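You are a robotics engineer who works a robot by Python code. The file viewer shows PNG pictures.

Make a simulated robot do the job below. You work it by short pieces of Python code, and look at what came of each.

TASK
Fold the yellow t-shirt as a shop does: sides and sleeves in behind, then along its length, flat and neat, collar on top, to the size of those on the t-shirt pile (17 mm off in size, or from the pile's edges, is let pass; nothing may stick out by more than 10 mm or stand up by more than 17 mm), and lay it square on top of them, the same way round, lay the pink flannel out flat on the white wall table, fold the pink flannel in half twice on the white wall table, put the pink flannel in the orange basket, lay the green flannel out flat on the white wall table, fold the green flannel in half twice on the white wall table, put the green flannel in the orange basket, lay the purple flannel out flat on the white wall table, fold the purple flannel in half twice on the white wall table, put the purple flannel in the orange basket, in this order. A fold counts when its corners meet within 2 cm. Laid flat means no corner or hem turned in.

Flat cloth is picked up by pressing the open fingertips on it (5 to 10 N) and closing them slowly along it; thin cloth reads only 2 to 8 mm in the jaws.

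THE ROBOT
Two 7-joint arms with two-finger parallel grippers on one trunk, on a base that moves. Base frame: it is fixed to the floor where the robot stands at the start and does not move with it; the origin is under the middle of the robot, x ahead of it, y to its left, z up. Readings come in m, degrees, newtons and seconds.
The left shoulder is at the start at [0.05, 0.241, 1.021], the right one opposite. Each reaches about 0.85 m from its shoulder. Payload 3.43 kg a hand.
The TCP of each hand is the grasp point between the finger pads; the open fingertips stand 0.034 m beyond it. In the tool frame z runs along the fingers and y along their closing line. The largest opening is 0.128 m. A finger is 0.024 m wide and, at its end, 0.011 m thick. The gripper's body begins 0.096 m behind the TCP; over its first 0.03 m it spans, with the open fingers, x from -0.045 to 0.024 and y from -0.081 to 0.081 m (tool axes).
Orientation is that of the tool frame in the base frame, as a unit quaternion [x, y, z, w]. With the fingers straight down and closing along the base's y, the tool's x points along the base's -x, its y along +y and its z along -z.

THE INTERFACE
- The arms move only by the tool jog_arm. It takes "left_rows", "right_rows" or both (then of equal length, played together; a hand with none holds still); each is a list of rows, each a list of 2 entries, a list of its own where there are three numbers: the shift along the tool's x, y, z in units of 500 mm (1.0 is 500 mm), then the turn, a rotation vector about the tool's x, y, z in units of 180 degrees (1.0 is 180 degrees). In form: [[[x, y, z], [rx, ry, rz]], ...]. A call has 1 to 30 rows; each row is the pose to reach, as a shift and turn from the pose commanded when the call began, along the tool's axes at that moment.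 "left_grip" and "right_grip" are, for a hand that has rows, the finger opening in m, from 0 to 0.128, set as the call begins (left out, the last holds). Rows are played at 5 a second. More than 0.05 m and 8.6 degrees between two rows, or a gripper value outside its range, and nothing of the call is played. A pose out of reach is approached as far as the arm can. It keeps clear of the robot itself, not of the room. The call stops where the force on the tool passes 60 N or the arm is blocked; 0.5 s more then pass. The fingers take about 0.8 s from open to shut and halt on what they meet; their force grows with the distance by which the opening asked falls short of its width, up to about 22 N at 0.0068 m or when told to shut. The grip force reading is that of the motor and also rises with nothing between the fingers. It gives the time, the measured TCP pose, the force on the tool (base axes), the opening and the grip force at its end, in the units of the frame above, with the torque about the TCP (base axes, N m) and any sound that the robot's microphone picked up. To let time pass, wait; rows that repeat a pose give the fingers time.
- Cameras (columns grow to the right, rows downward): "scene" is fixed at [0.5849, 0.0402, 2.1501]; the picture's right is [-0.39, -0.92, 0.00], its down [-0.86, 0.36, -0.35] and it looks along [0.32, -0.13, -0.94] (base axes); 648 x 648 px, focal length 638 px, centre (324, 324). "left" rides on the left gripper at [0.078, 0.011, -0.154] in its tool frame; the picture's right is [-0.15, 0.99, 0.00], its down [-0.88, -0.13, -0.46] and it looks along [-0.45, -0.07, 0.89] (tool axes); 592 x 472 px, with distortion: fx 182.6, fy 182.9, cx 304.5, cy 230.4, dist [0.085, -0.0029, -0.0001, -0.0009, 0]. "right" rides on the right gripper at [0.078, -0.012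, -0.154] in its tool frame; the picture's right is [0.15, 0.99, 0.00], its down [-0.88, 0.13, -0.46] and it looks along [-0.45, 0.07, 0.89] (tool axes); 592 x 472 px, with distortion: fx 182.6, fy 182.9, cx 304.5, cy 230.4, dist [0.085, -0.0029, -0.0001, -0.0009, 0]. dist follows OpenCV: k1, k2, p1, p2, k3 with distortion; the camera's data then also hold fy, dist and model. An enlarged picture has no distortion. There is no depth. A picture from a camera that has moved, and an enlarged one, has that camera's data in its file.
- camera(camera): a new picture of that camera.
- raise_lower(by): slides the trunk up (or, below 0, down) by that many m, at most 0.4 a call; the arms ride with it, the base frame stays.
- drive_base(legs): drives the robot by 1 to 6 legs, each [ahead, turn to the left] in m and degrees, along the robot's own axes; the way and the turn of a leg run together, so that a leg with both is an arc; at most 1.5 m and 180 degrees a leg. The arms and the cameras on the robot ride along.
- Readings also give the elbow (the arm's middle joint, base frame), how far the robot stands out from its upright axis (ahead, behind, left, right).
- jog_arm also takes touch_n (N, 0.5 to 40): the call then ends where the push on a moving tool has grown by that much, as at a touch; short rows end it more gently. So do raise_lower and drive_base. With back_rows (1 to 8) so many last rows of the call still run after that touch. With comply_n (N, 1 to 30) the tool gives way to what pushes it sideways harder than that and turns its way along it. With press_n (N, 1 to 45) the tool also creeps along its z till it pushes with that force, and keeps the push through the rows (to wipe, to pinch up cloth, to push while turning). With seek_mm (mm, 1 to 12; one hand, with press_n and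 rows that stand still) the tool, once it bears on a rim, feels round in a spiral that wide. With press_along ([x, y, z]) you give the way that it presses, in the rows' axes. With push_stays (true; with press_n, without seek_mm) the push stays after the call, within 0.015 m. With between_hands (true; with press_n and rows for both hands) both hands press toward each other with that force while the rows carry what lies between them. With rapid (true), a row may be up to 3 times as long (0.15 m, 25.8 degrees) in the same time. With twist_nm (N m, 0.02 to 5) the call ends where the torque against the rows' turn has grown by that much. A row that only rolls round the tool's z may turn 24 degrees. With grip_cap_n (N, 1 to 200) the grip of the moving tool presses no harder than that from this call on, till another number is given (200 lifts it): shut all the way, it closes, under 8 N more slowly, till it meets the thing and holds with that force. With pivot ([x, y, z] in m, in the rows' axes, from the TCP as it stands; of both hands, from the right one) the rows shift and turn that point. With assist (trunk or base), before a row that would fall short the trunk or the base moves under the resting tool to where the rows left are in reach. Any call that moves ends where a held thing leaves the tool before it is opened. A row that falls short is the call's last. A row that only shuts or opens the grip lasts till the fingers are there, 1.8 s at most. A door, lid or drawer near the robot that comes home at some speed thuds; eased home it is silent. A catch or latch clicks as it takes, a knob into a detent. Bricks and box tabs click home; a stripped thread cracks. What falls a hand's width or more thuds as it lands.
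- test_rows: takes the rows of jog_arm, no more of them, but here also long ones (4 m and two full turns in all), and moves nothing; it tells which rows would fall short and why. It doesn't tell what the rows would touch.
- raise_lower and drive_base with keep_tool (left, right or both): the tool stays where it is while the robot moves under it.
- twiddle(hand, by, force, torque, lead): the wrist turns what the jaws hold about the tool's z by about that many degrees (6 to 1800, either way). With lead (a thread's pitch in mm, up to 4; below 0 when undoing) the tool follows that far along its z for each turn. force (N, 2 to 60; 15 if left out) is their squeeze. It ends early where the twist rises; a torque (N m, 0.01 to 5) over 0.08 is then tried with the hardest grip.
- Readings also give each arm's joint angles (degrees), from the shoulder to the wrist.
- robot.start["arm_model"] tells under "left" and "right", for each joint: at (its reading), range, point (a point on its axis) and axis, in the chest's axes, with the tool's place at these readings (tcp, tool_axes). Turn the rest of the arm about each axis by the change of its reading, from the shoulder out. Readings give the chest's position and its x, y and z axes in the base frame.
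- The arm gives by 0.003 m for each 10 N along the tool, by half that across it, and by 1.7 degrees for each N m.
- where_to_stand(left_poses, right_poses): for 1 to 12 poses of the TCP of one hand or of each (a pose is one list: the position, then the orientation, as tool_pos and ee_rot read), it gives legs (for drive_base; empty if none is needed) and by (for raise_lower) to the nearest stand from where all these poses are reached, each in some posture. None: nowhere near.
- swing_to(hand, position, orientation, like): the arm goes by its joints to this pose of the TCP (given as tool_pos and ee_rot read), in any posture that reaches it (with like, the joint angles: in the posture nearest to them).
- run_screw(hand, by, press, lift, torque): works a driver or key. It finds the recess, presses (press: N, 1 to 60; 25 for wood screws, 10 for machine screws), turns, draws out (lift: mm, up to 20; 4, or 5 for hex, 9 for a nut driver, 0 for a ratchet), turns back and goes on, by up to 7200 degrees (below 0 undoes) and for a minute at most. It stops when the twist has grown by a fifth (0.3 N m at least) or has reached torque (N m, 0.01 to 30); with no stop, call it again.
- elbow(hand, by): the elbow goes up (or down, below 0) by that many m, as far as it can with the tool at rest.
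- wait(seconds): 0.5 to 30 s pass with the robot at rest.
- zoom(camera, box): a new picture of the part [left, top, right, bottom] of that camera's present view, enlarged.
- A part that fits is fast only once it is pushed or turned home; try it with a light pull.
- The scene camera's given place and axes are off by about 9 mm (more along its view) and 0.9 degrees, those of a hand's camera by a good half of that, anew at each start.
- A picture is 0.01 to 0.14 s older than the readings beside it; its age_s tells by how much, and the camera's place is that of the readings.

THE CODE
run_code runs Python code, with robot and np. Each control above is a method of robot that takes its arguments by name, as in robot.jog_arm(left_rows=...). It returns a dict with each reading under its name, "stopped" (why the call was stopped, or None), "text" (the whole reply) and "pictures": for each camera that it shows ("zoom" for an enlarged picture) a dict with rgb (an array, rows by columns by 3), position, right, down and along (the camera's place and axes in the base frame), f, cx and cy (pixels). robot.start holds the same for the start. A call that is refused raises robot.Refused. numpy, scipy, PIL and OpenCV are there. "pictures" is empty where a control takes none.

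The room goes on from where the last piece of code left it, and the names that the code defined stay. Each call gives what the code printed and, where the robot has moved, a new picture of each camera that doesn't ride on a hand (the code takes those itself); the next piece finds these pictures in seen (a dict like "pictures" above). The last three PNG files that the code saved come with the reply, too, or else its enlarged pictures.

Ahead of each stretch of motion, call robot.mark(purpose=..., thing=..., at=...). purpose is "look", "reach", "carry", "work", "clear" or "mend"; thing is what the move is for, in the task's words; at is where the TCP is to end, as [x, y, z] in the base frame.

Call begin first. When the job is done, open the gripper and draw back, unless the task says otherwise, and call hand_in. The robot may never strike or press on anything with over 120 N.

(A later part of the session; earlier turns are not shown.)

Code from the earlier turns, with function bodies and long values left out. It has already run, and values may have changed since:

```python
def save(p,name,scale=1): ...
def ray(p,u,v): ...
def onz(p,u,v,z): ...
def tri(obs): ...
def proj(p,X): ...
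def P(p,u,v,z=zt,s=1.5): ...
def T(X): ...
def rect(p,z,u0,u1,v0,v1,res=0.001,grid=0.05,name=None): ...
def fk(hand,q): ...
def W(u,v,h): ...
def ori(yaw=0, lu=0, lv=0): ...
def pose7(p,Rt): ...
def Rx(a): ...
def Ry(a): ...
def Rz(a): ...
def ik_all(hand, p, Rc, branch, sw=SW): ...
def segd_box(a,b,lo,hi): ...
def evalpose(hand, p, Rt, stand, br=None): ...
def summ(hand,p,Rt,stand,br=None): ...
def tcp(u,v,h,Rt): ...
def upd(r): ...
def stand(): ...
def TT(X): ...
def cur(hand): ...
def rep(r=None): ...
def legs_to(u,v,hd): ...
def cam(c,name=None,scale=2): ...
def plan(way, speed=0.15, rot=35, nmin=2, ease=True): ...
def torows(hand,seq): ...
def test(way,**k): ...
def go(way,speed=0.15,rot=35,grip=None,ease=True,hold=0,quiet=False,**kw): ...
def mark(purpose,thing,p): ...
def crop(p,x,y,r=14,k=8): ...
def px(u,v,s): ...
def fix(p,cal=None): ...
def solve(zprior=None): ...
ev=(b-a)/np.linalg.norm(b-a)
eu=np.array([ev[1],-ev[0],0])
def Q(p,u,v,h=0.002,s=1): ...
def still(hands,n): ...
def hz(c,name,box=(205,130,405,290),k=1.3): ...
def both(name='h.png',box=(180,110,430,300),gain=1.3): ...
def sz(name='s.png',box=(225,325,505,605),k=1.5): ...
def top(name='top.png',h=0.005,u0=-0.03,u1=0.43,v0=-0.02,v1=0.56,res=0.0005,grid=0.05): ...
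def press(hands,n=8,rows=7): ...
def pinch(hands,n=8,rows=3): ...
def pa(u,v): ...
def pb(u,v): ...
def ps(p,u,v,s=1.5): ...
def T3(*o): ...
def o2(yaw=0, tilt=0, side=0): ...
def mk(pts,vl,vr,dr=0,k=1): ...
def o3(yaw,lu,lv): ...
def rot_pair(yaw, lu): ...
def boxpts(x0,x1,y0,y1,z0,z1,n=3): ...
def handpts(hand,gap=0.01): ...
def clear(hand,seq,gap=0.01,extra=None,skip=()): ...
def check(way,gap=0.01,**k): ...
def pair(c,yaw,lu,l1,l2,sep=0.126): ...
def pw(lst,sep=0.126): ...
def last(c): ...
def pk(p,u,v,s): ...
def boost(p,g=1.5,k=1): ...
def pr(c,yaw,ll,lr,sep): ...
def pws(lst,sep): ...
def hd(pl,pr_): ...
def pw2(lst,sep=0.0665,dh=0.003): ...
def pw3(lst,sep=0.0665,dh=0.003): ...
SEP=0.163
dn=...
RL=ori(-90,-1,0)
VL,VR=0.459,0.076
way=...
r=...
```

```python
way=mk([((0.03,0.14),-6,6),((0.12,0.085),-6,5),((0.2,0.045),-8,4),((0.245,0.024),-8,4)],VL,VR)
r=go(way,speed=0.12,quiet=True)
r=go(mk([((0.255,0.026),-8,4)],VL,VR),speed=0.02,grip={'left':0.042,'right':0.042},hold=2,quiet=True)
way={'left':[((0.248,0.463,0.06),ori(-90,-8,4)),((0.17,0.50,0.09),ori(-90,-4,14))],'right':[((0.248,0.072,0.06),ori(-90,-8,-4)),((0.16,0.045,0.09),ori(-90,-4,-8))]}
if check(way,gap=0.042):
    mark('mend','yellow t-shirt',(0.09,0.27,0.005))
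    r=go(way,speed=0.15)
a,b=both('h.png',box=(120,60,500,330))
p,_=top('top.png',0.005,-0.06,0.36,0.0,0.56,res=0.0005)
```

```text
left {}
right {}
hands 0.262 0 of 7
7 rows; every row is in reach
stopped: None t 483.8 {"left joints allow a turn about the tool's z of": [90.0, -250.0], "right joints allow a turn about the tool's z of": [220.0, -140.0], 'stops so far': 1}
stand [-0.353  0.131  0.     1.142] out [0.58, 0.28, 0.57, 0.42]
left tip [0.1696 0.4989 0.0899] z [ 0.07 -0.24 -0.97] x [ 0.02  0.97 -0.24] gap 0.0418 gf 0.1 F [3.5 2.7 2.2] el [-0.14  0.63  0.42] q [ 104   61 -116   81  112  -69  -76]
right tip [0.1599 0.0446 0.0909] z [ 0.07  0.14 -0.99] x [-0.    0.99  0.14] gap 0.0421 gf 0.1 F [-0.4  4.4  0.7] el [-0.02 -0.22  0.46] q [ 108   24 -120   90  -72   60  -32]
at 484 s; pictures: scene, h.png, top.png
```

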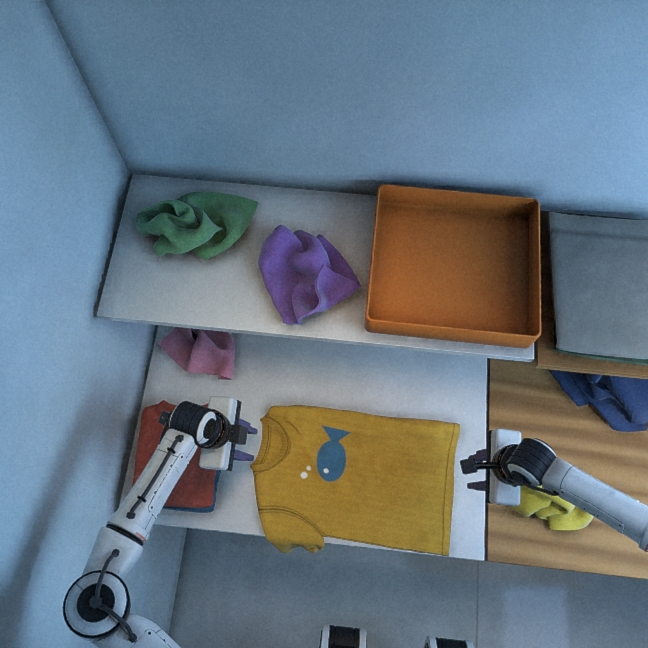

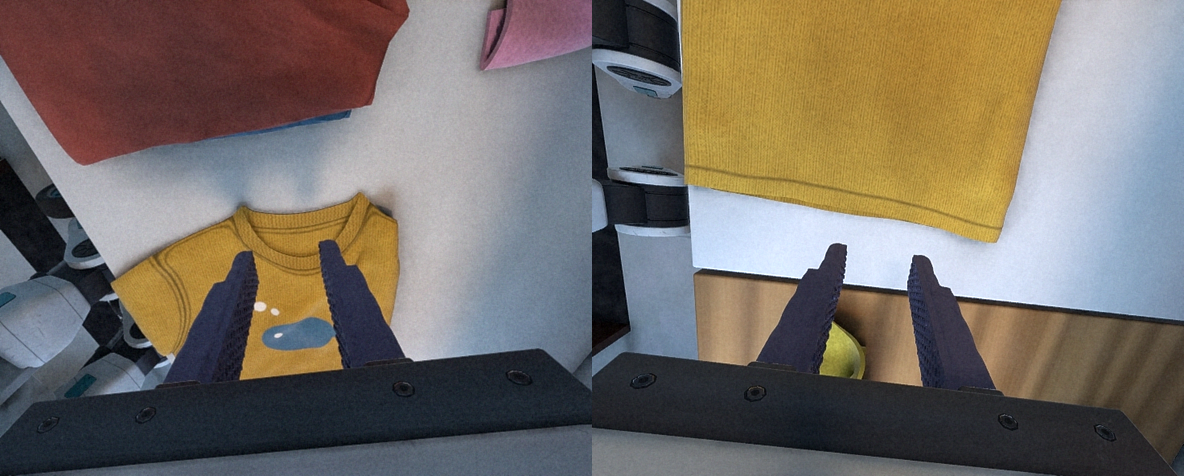

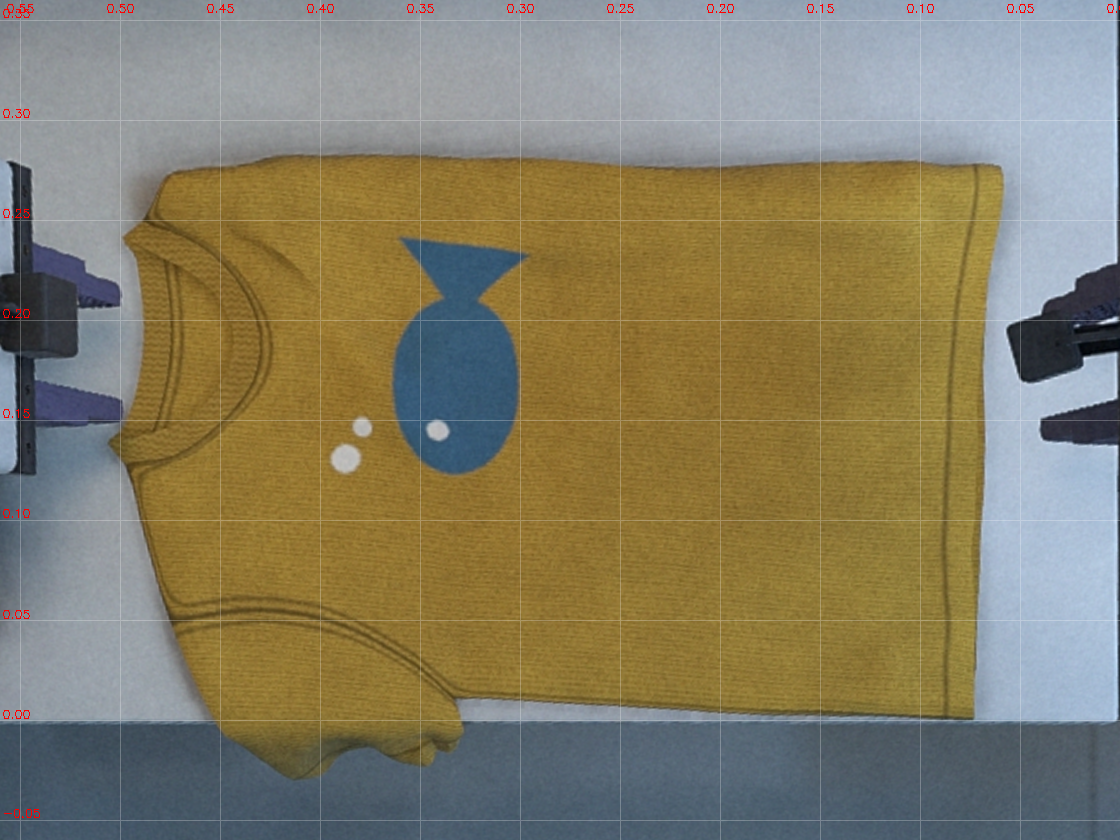

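```python
R_=ori(-93.5,0,0)
way={'left':[((0.12,0.478,0.05),ori(-92,-1,5)),((0.106,0.471,0.012),R_)],'right':[((0.10,0.075,0.05),ori(-92,-1,-3)),((0.082,0.087,0.012),R_)]}
if check(way,gap=0.042):
    mark('reach','yellow t-shirt',(0.094,0.28,0.005))
    r=go(way,speed=0.12,quiet=True)
    r=press(['left','right'],8,6)
    a,b=both('h0.png',box=(200,120,420,300))
    r=pinch(['left','right'],8,3)
    a,b=both('h.png',box=(200,120,420,300))
```

```text
left {}
right {}
hands 0.234 6 of 7
7 rows; every row is in reach
stopped: None t 487.4 {'left_mean force': [2.85, 0.67, 3.78], 'right_mean force': [-0.2, 2.19, 5.07], "left joints allow a turn about the tool's z of": [110.0, -220.0], "right joints allow a turn about the tool's z of": [190.0, -160.0], 'stops so far': 1}
stand [-0.353  0.131  0.     1.144] out [0.52, 0.28, 0.56, 0.35]
left tip [0.1056 0.4716 0.0058] z [-0.   -0.01 -1.  ] x [ 0.06  1.   -0.01] gap 0.0418 gf 0.1 F [3.2 2.3 5. ] el [-0.12  0.63  0.4 ] q [  98   57 -121   97   92  -65  -55]
right tip [0.0819 0.0871 0.005 ] z [-0. -0. -1.] x [ 0.06  1.   -0.  ] gap 0.0421 gf 0.1 F [-1.9  1.2  7.6] el [ 0.   -0.15  0.44] q [ 102   10 -126   94  -78   56  -11]
stopped: None t 493.1 {'left_mean force': [2.94, 0.96, 7.93], 'right_mean force': [2.75, 1.11, 7.72], "left joints allow a turn about the tool's z of": [110.0, -220.0], "right joints allow a turn about the tool's z of": [190.0, -160.0], 'stops so far': 1}
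stand [-0.353  0.131  0.     1.144] out [0.52, 0.28, 0.56, 0.35]
left tip [0.106  0.4712 0.0052] z [-0.  0. -1.] x [0.06 1.   0.  ] gap 0.005 gf 3.7 F [1.9 2.3 8.1] el [-0.12  0.62  0.4 ] q [  98   57 -121   97   92  -65  -55]
right tip [0.0826 0.0879 0.005 ] z [ 0.  0. -1.] x [0.06 1.   0.  ] gap 0.0052 gf 4.0 F [1.8 2.1 8.7] el [ 0.   -0.15  0.44] q [ 102   11 -126   94  -78   56  -11]
at 493 s; pictures: scene, h0.png, h.png
```

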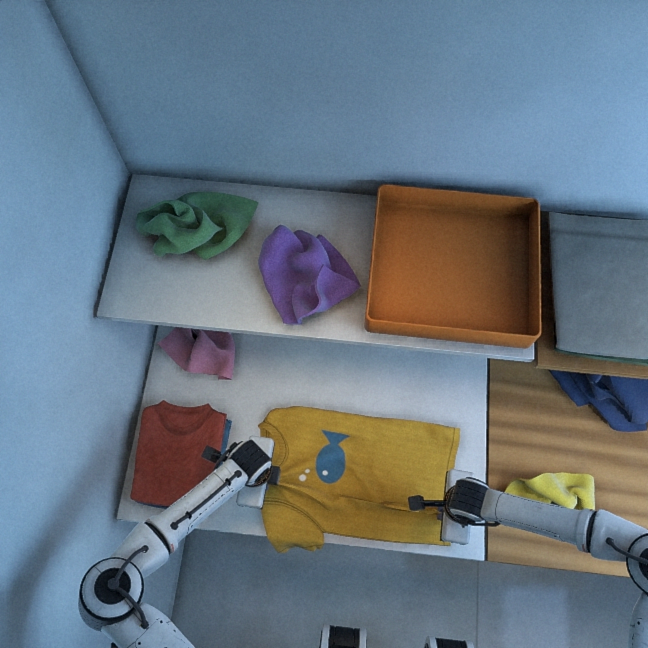

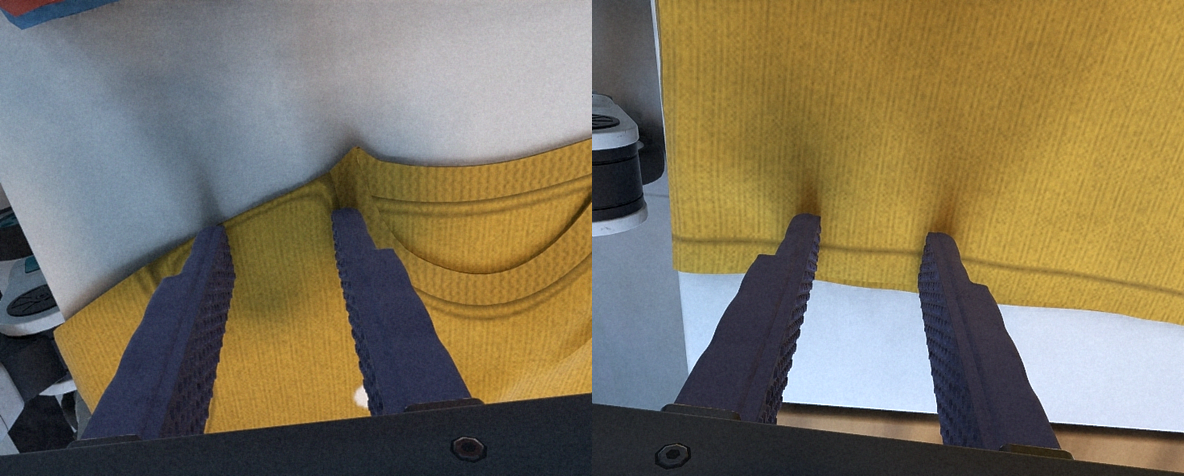

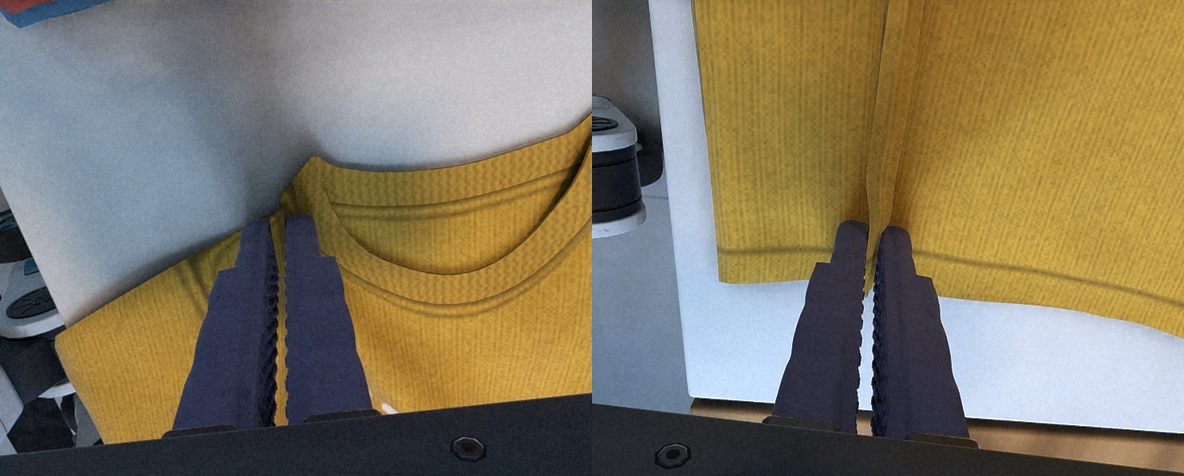

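```python
VL,VR=0.462,0.075
w=mk([((0.085,0.1),-4,3),((0.055,0.24),-12,6),((0.0,0.345),-18,8),((-0.028,0.365),-20,8),((-0.036,0.31),-16,8),((-0.018,0.235),-10,8),((0.05,0.205),-8,8),((0.145,0.19),-14,8),((0.224,0.17),-22,8)],VL,VR)
w['left'][0]=((0.095,0.468,0.1),ori(-92,-4,3));w['right'][0]=((0.08,0.083,0.1),ori(-92,-4,-3))
w['left'][-2]=((0.153,VL,0.19),ori(-91,-14,8));w['left'][-1]=((0.24,VL,0.17),ori(-92,-24,8))
if check(w):
    mark('work','yellow t-shirt',(0.035,0.27,0.03))
    w1={k:v[:4] for k,v in w.items()};w2={k:v[4:] for k,v in w.items()}
    r=go(w1,speed=0.16,hold=2,quiet=True)
    r=go(w2,speed=0.12,hold=1)
a,b=both('h.png',box=(100,40,480,330))
p,_=top('top.png',0.005,-0.06,0.33,0.0,0.56,res=0.0005)
```

```text
left {}
right {}
hands 0.235 0 of 29
29 rows; every row is in reach
stopped: None t 501.5 {"left joints allow a turn about the tool's z of": [110.0, -230.0], "right joints allow a turn about the tool's z of": [200.0, -150.0], 'stops so far': 1}
stand [-0.353  0.131  0.     1.142] out [0.6, 0.28, 0.57, 0.41]
left tip [0.2403 0.4602 0.1708] z [ 0.4  -0.14 -0.9 ] x [ 0.09  0.99 -0.11] gap 0.0047 gf 2.3 F [1.2 2.1 1.3] el [-0.14  0.63  0.44] q [ 110   60 -112   92   95  -60  -62]
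right tip [0.2228 0.0751 0.1692] z [ 0.37  0.14 -0.92] x [-0.05  0.99  0.13] gap 0.0047 gf 3.1 F [-1.5  2.4  0.1] el [-0.03 -0.2   0.51] q [ 116   21 -120   93  -83   54  -22]
at 502 s; pictures: scene, h.png, top.png
```

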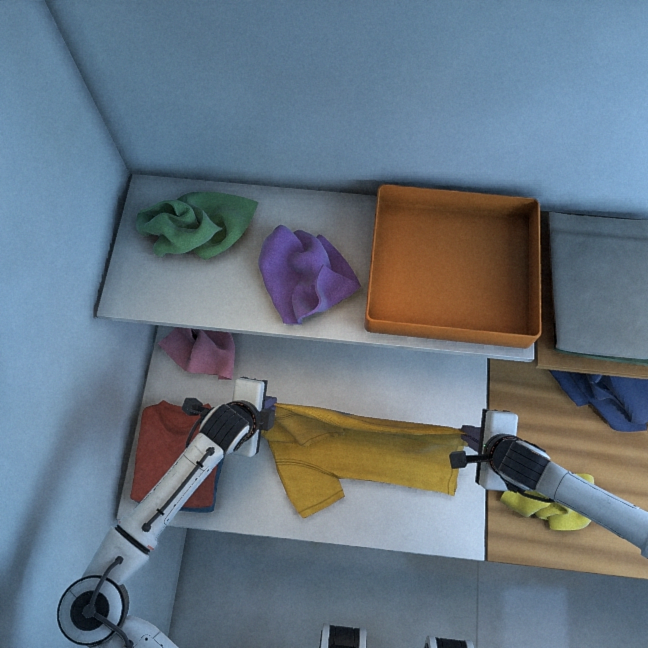

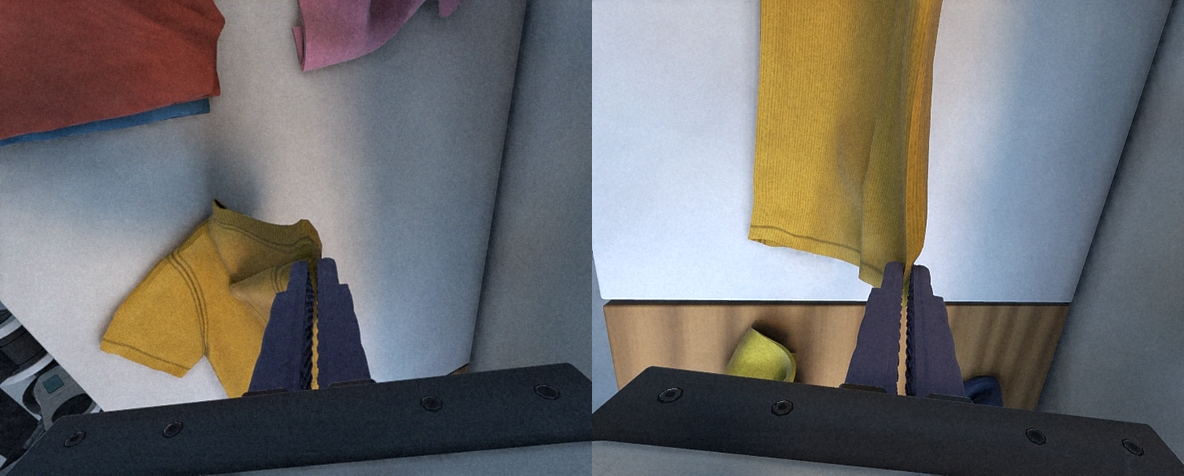

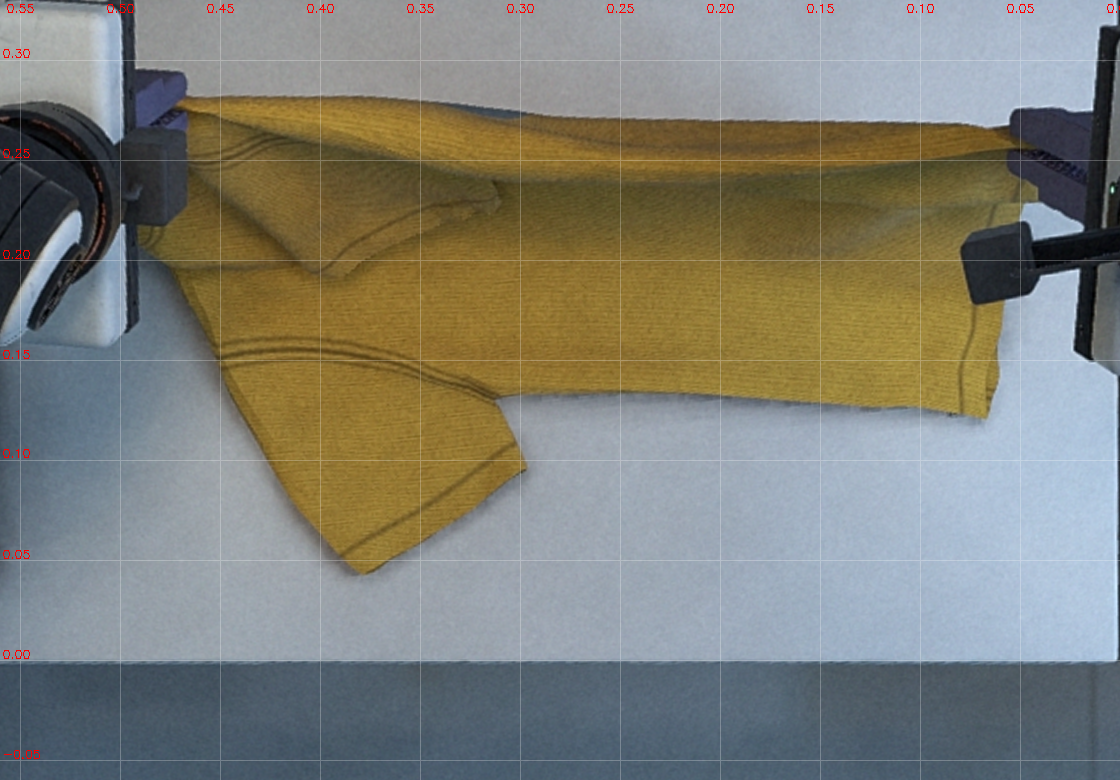

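```python
w={'left':[((0.218,VL,0.154),ori(-91,-20,8)),((0.155,VL,0.142),ori(-90,-14,8)),((0.125,VL,0.122),ori(-90,-12,8))],
   'right':[((0.203,VR,0.154),ori(-90,-20,-8)),((0.15,VR,0.142),ori(-90,-14,-8)),((0.125,VR,0.122),ori(-90,-12,-8))]}
if check(w):
    r=go(w,speed=0.07,hold=1)
a=hz('left',None,(210,100,400,280));boost(a,1.5,1.4).save('a.png')
p,_=top('top.png',0.005,-0.06,0.28,0.0,0.56,res=0.0005)
```

```text
left {}
right {}
hands 0.29 6 of 7
7 rows; every row is in reach
stopped: None t 504.7 {"left joints allow a turn about the tool's z of": [110.0, -220.0], "right joints allow a turn about the tool's z of": [200.0, -150.0], 'stops so far': 1}
stand [-0.353  0.131  0.     1.142] out [0.52, 0.28, 0.59, 0.41]
left tip [0.1252 0.4623 0.1214] z [ 0.2  -0.14 -0.97] x [ 0.03  0.99 -0.14] gap 0.0047 gf 2.3 F [2.5 1.9 2.6] el [-0.18  0.66  0.42] q [ 111   70 -115  108   95  -68  -55]
right tip [0.1255 0.075  0.1217] z [ 0.21  0.13 -0.97] x [-0.03  0.99  0.13] gap 0.0047 gf 3.2 F [-0.9  3.2  1. ] el [-0.04 -0.21  0.5 ] q [ 116   23 -122  106  -81   54  -14]
at 505 s; pictures: scene, a.png, top.png
```

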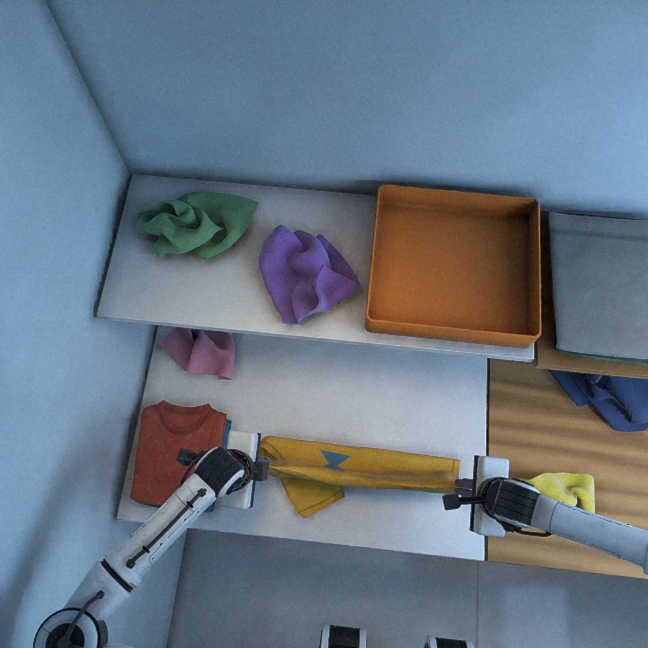

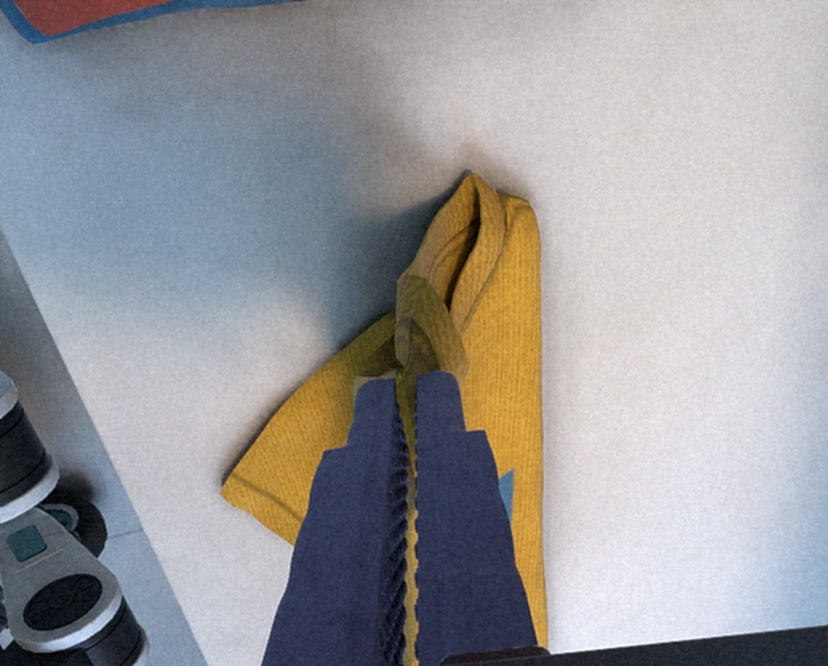

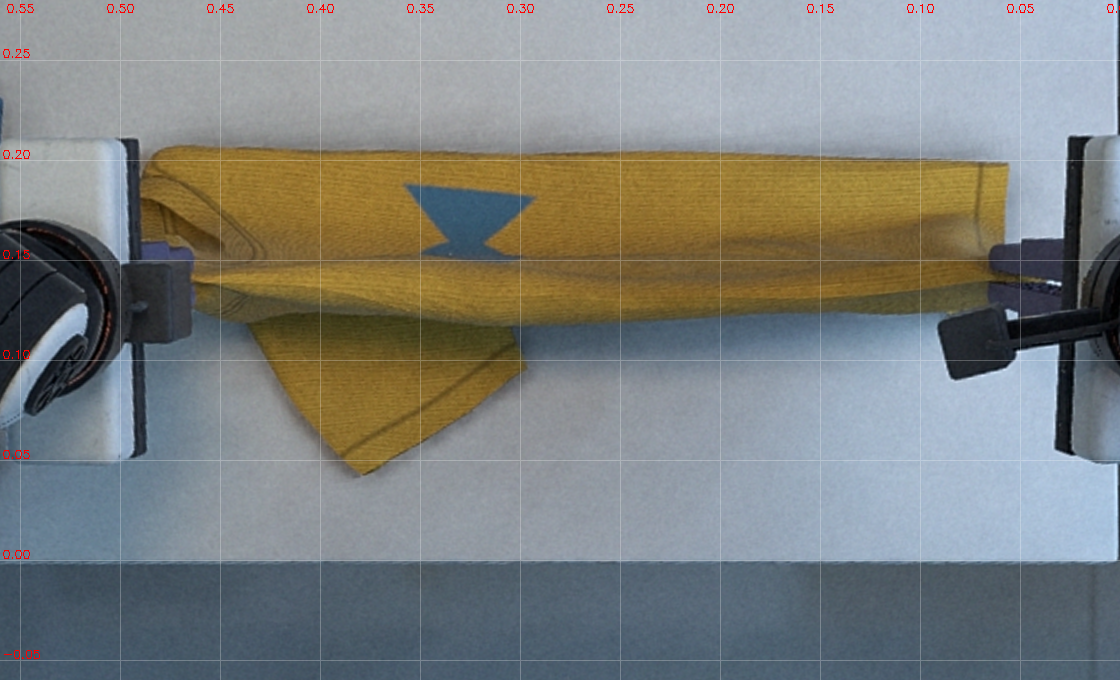

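```python
w=mk([((0.098,0.088),-9,7),((0.08,0.066),-7,6),((0.058,0.056),-6,6),((0.05,0.046),-6,6)],VL,VR,dr=0.003)
if check(w):
    r=go(w,speed=0.06,hold=1)
a,b=both('h.png',box=(140,60,480,330))
p,_=top('top.png',0.012,-0.06,0.28,0.0,0.56,res=0.0005)
```

```text
left {}
right {}
hands 0.278 3 of 6
6 rows; every row is in reach
stopped: None t 508.1 {"left joints allow a turn about the tool's z of": [120.0, -220.0], "right joints allow a turn about the tool's z of": [180.0, -170.0], 'stops so far': 1}
stand [-0.353  0.131  0.     1.141] out [0.46, 0.28, 0.6, 0.4]
left tip [0.0499 0.4616 0.0456] z [ 0.11 -0.1  -0.99] x [ 0.01  1.   -0.1 ] gap 0.0047 gf 2.5 F [2.6 2.3 3.1] el [-0.2   0.67  0.4 ] q [ 106   75 -122  118   86  -65  -47]
right tip [0.0527 0.0748 0.0464] z [ 0.11  0.1  -0.99] x [-0.01  0.99  0.1 ] gap 0.0047 gf 3.2 F [-0.3  2.7  0.7] el [-0.02 -0.2   0.48] q [ 111   20 -127  113  -89   50   -2]
at 508 s; pictures: scene, h.png, top.png
```

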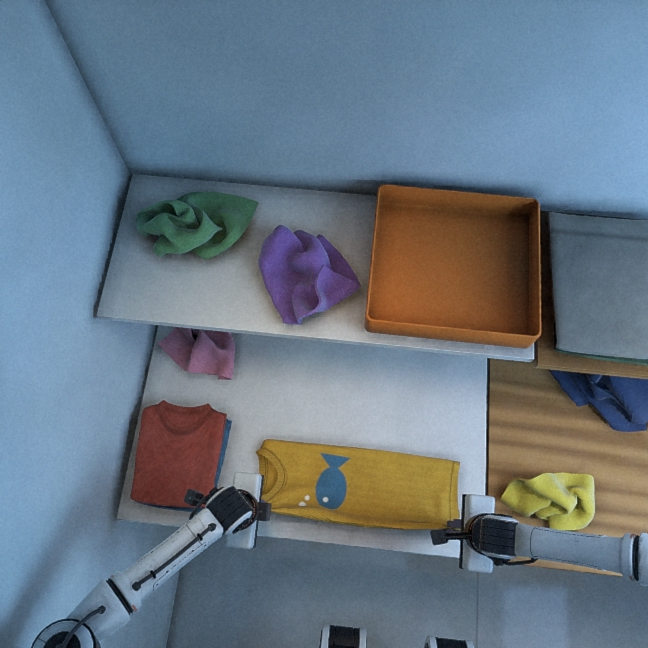

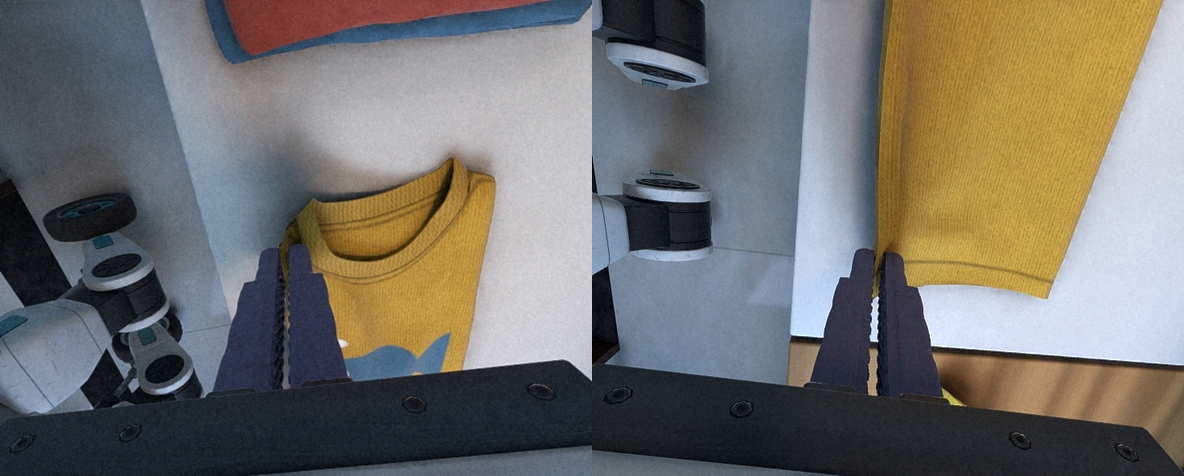

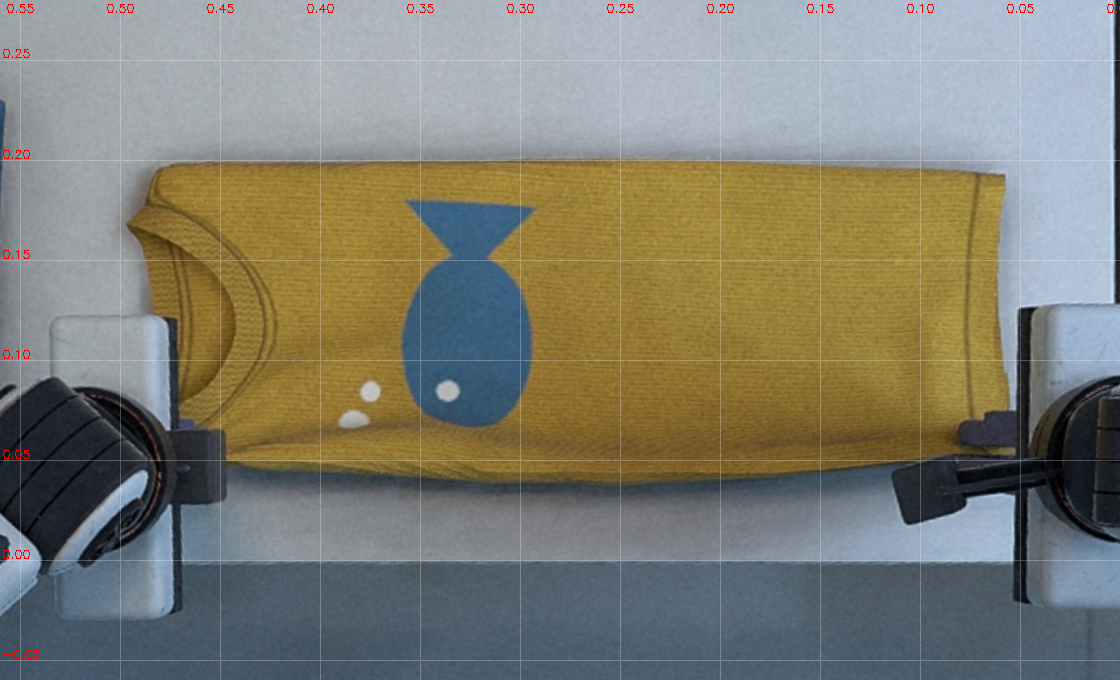

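```python
w={'left':[((0.04,VL,0.029),ori(-90,-6,6))],'right':[((0.044,VR,0.028),ori(-90,-6,-6))]}
r=go(w,speed=0.04,quiet=True)
w={'left':[((0.03,VL,0.031),ori(-90,-6,6))],'right':[((0.034,VR,0.03),ori(-90,-6,-6))]}
mark('clear','yellow t-shirt',(0.02,0.27,0.1))
r=go(w,speed=0.02,grip={'left':0.042,'right':0.042},hold=2,quiet=True)
w={'left':[((0.02,VL+0.003,0.065),ori(-90,-6,8)),((0.015,0.485,0.10),ori(-75,-8,12))],'right':[((0.025,VR-0.003,0.065),ori(-90,-6,-8)),((0.055,0.05,0.10),ori(-75,-4,-8))]}
if check(w,gap=0.042): r=go(w,speed=0.12)
a,b=both('h.png',box=(140,40,520,330))
p,_=top('top.png',0.012,-0.06,0.28,0.0,0.56,res=0.0005)
```

```text
left {}
right {}
hands 0.282 0 of 6
6 rows; every row is in reach
stopped: None t 512.6 {"left joints allow a turn about the tool's z of": [120.0, -210.0], "right joints allow a turn about the tool's z of": [210.0, -140.0], 'stops so far': 1}
stand [-0.353  0.131  0.     1.142] out [0.47, 0.28, 0.61, 0.45]
left tip [0.0149 0.4849 0.1005] z [ 0.13 -0.21 -0.97] x [-0.23  0.95 -0.24] gap 0.0416 gf 0.1 F [1.5 1.  0.9] el [-0.29  0.68  0.38] q [ 111   91 -115  123   94  -74  -45]
right tip [0.0539 0.05   0.1006] z [ 0.06  0.14 -0.99] x [-0.27  0.96  0.12] gap 0.0418 gf 0.0 F [-0.3  3.  -0.1] el [-0.05 -0.25  0.49] q [ 116   30 -123  115  -78   55  -28]
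at 513 s; pictures: scene, h.png, top.png
```

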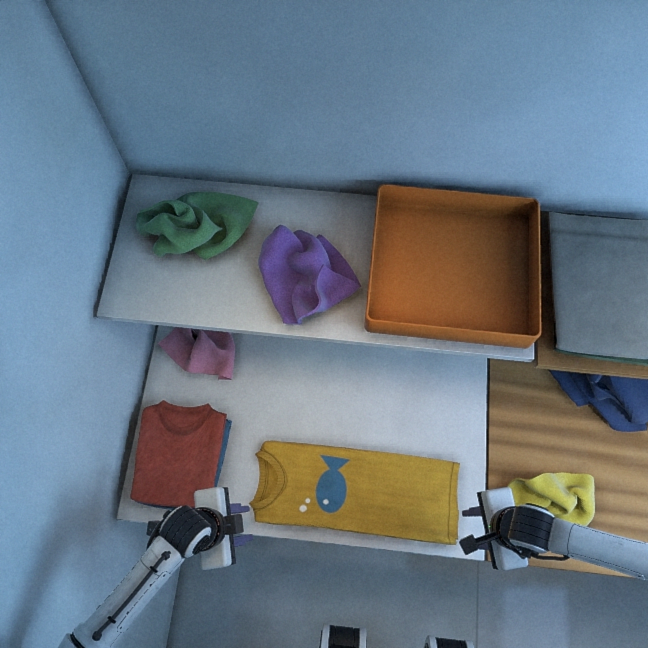

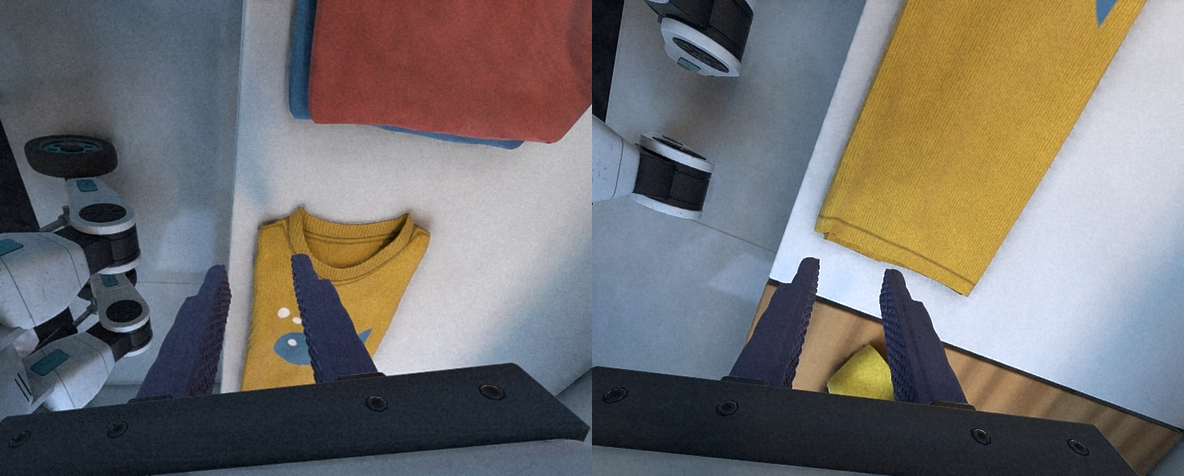

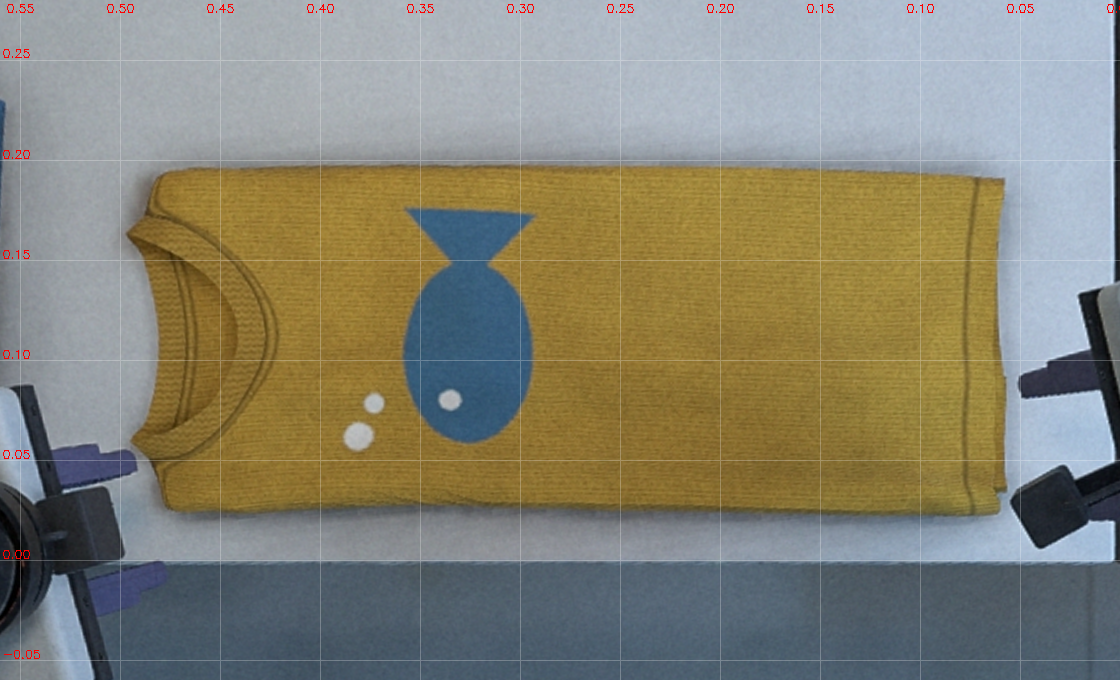

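```python
SEP=0.056
for D in (31,33,35):
    l,r_=pair((0.111,0.271,0.012),0,0,0,D,SEP);print(D,'hands',round(hd(l,r_),3))
for c,yaw,th in [((0.111,0.271,0.012),0,0),((0.111,0.271,0.04),0,0),((0.1,0.271,0.06),0,0),((0.095,0.271,0.06),0,-5),((0.093,0.271,0.1),0,-5),((0.093,0.271,0.1),-10,-5),((0.093,0.271,0.14),-10,-5),((0.093,0.271,0.18),-15,-5),((0.093,0.271,0.18),-30,0)]:
    w=pw3([(c,yaw,0,th,0+th,34+th)],sep=SEP,dh=0.004)
    print(c,yaw,th,clear('right',w['right'],0.124 if c[2]<0.05 else 0.01))
st=(-0.301,0.142,30,1.143)
l,r_=pair((0.111,0.271,0.012),0,0,0,34,SEP)
print(summ('right',tcp(*r_[0],r_[1]),r_[1],st));print(summ('left',tcp(*l[0],l[1]),l[1],st))
for lu in (-40,-55,-65):
    l,r_=pair((0.095,0.653,0.07),-90,lu,5,39,SEP)
    print(lu,summ('right',tcp(*r_[0],r_[1]),r_[1],st),'|',summ('left',tcp(*l[0],l[1]),l[1],st),clear('left',[l],0.03),clear('right',[r_],0.03))
```

```text
31 hands 0.021
33 hands 0.027
35 hands 0.034
(0.111, 0.271, 0.012) 0 0 {'shelf': (0.048, 'wrist', 0)}
(0.111, 0.271, 0.04) 0 0 {'shelf': (0.023, 'wrist', 0)}
(0.1, 0.271, 0.06) 0 0 {'shelf': (0.013, 'wrist', 0), 'basket': (0.043, 'wrist', 0)}
(0.095, 0.271, 0.06) 0 -5 {'shelf': (0.022, 'wrist', 0), 'basket': (0.047, 'wrist', 0)}
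(0.093, 0.271, 0.1) 0 -5 {'shelf': (0.012, 'wrist', 0), 'basket': (0.033, 'wrist', 0)}
(0.093, 0.271, 0.1) -10 -5 {'shelf': (0.016, 'wrist', 0), 'basket': (0.036, 'wrist', 0)}
(0.093, 0.271, 0.14) -10 -5 {'shelf': (0.024, 'wrist', 0), 'basket': (0.033, 'wrist', 0)}
(0.093, 0.271, 0.18) -15 -5 {'shelf': (0.042, 'wrist', 0), 'basket': (0.036, 'wrist', 0)}
(0.093, 0.271, 0.18) -30 0 {'shelf': (0.031, 'wrist', 0), 'basket': (0.033, 'wrist', 0)}
sw 45..141 q@59 [  60   20  -60   59  -93  106 -114] el [0.13 0.01 0.25] wall(min sw) 0.68 wall 0.70 shelf 0.04
sw 36..150 q@59 [  61   -2  -76   83   59 -100   49] el [-0.13  0.48  0.24] wall(min sw) 0.27 wall 0.23 shelf 0.19
-40 sw 78..119 q@78 [  69  -13  -95   67 -162   63   25] el [0.06 0.17 0.28] wall(min sw) 0.54 wall 0.54 shelf 0.21 | sw -39..126 q@59 [ 36  49 -35  99  53 -62 -87] el [-0.37  0.64  0.22] wall(min sw) 0.32 wall 0.07 shelf 0.35 {'wall': (0.01, 'cam', 0)} {}
-55 sw 27..42 q@42 [ 45 -18 -75  64 160  65   5] el [-0.01  0.16  0.18] wall(min sw) 0.55 wall 0.55 shelf 0.31 | sw -39..123 q@59 [ 19  50 -25 103  51 -42 -91] el [-0.42  0.62  0.2 ] wall(min sw) 0.33 wall 0.09 shelf 0.40 {'wall': (0.01, 'cam', 0)} {'table': (0.044, 'body', 0)}
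-65 sw 33..59 q@59 [ 52 -19 -91  60 160  69  17] el [-0.    0.17  0.21] wall(min sw) 0.55 wall 0.54 shelf 0.29 | sw -39..126 q@59 [ 10  49 -20 102  54 -28 -97] el [-0.44  0.6   0.18] wall(min sw) 0.34 wall 0.11 shelf 0.43 {'wall': (0.01, 'cam', 0), 'table': (0.049, 'body', 0)} {'table': (0.026, 'body', 0)}
at 513 s; pictures: none, as the robot has not moved
```

```python
w={'left':[((0.035,0.42,0.11),ori(-45,-6,6)),((0.055,0.37,0.09),ori(-12,-5,2))],'right':[((0.09,0.09,0.1),ori(-45,2,-8)),((0.125,0.135,0.07),ori(-12,14,-6))]}
if check(w,gap=0.124):
    mark('reach','yellow t-shirt',(0.111,0.271,0.01))
    r=go(w,speed=0.15,rot=50,grip={'left':0.124,'right':0.124},quiet=True)
    r=upd(robot.drive_base(legs=[[0.022,0],[0.031,30]],keep_tool='both'));rep(r)
def pinchpose(h): return (np.array([0.083,0.271,h]),ori(0,0,-1)),(np.array([0.138,0.271,h+0.005]),ori(0,33,-1))
w={'left':[((0.065,0.30,0.065),ori(-3,-3,0)),pinchpose(0.04)[0],pinchpose(0.02)[0]],'right':[((0.14,0.225,0.05),ori(-3,28,-3)),pinchpose(0.033)[1],pinchpose(0.02)[1]]}
check(w,gap=0.124)
```

```text
left {}
right {}
hands 0.112 11 of 12
12 rows; every row is in reach
stopped: None t 521.1 {'stops so far': 1}
stand [-0.303  0.138 29.5    1.142] out [0.48, 0.28, 0.38, 0.56]
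left tip [0.0561 0.3665 0.0895] z [ 0.09 -0.03 -1.  ] x [-0.97  0.21 -0.09] gap 0.124 gf 0.1 F [-0.7  1.9  1.7] el [-0.16  0.59  0.44] q [ 102   19 -108  104   95  -69   41]
right tip [0.1247 0.131  0.0697] z [-0.23  0.11 -0.97] x [-0.94  0.21  0.25] gap 0.124 gf 0.0 F [-1.2  2.1  1. ] el [ 0.14 -0.18  0.43] q [ 107   57 -121  115  -73   67  -88]
left {}
right {'shelf': (0.018, 'wrist', 4), 'basket': (0.048, 'wrist', 3)}
hands 0.025 5 of 8
8 rows; every row is in reach
at 521 s; pictures: scene
```

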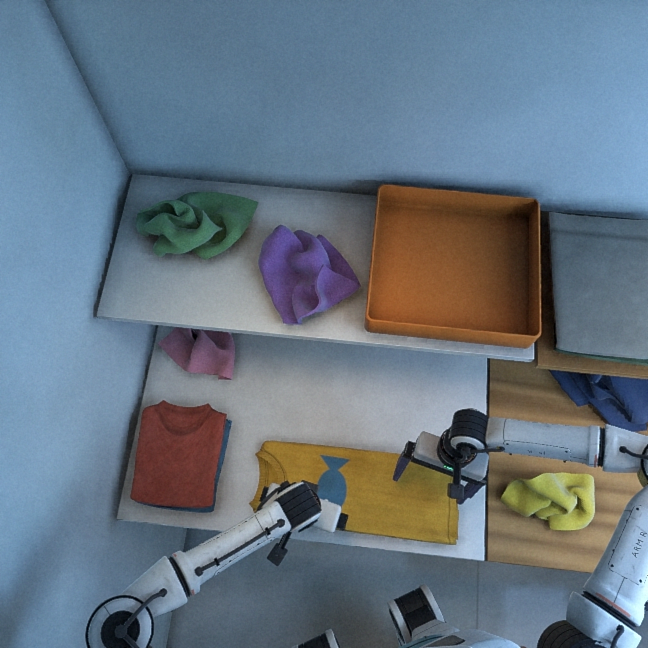

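```python
def pinchpose(h): return (np.array([0.082,0.271,h]),ori(0,0,-1)),(np.array([0.139,0.271,h+0.0045]),ori(0,33,-1))
w={'left':[((0.065,0.30,0.065),ori(-3,-3,0)),pinchpose(0.04)[0],pinchpose(0.014)[0]],'right':[((0.135,0.225,0.05),ori(-3,28,-3)),pinchpose(0.033)[1],pinchpose(0.014)[1]]}
r=go(w,speed=0.1,rot=30,quiet=True)
PA=[-0.284,0,0.959]
r=upd(robot.jog_arm(**still(['left','right'],8),press_n=9,press_along=PA));rep(r)
a,b=both('h.png',box=(140,60,480,320))
```

```text
stopped: None t 525.8 {'left_mean force': [-0.17, 1.07, 4.61], 'right_mean force': [1.7, 1.74, 7.33], "left joints allow a turn about the tool's z of": [220.0, -120.0], "right joints allow a turn about the tool's z of": [300.0, -50.0], 'stops so far': 1}
stand [-0.303  0.138 29.5    1.142] out [0.63, 0.28, 0.3, 0.41]
left tip [0.0836 0.2709 0.0085] z [-0.    0.02 -1.  ] x [-1. -0.  0.] gap 0.124 gf 0.0 F [-1.9  1.1  7.1] el [-0.09  0.49  0.39] q [  92   -4 -112   83   94  -70   57]
right tip [0.1381 0.2709 0.0136] z [-0.55  0.02 -0.84] x [-0.84 -0.    0.55] gap 0.124 gf 0.1 F [0.9 2.8 9.8] el [0.16 0.01 0.35] q [  84   22 -110   61  -52   82 -120]
at 526 s; pictures: scene, h.png
```

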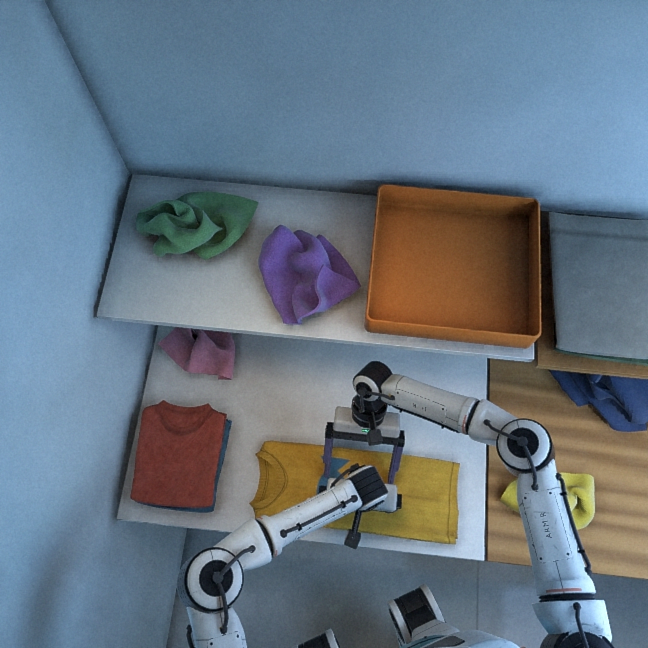

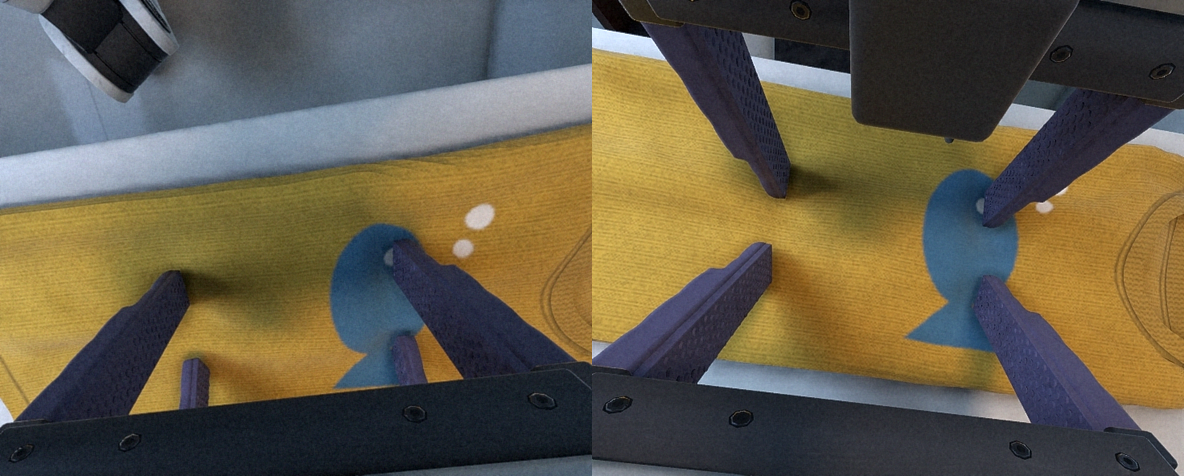

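```python
ks=[k for k in r if 'torque' in k];print(ks)
for k in ks: print(k, np.round([np.dot(r[k],eu),np.dot(r[k],ev),r[k][2]],2))
r=upd(robot.jog_arm(**still(['left','right'],4),press_n=9,press_along=PA,left_grip=0.07,right_grip=0.07));rep(r)
for k in ks: print(k, np.round([np.dot(r[k],eu),np.dot(r[k],ev),r[k][2]],2))
a,b=both('h.png',box=(140,60,480,320))
s=sz('s.png',(240,420,470,600),1.5)
```

```text
[]
stopped: None t 528.5 {'left_mean force': [-0.12, 1.71, 9.02], 'right_mean force': [-0.51, 1.55, 9.28], "left joints allow a turn about the tool's z of": [220.0, -120.0], "right joints allow a turn about the tool's z of": [300.0, -50.0], 'stops so far': 1}
stand [-0.303  0.138 29.5    1.142] out [0.63, 0.28, 0.3, 0.41]
left tip [0.0849 0.271  0.008 ] z [ 0.01  0.02 -1.  ] x [-1.   -0.   -0.01] gap 0.0686 gf 1.3 F [-0.6  1.  10.2] el [-0.09  0.49  0.39] q [  92   -4 -112   83   94  -69   57]
right tip [0.1364 0.2717 0.0133] z [-0.55  0.02 -0.84] x [-0.84 -0.    0.55] gap 0.0688 gf 0.9 F [-1.5  1.3  9.4] el [0.16 0.01 0.35] q [  84   22 -110   61  -52   82 -120]
at 529 s; pictures: scene, h.png, s.png
```

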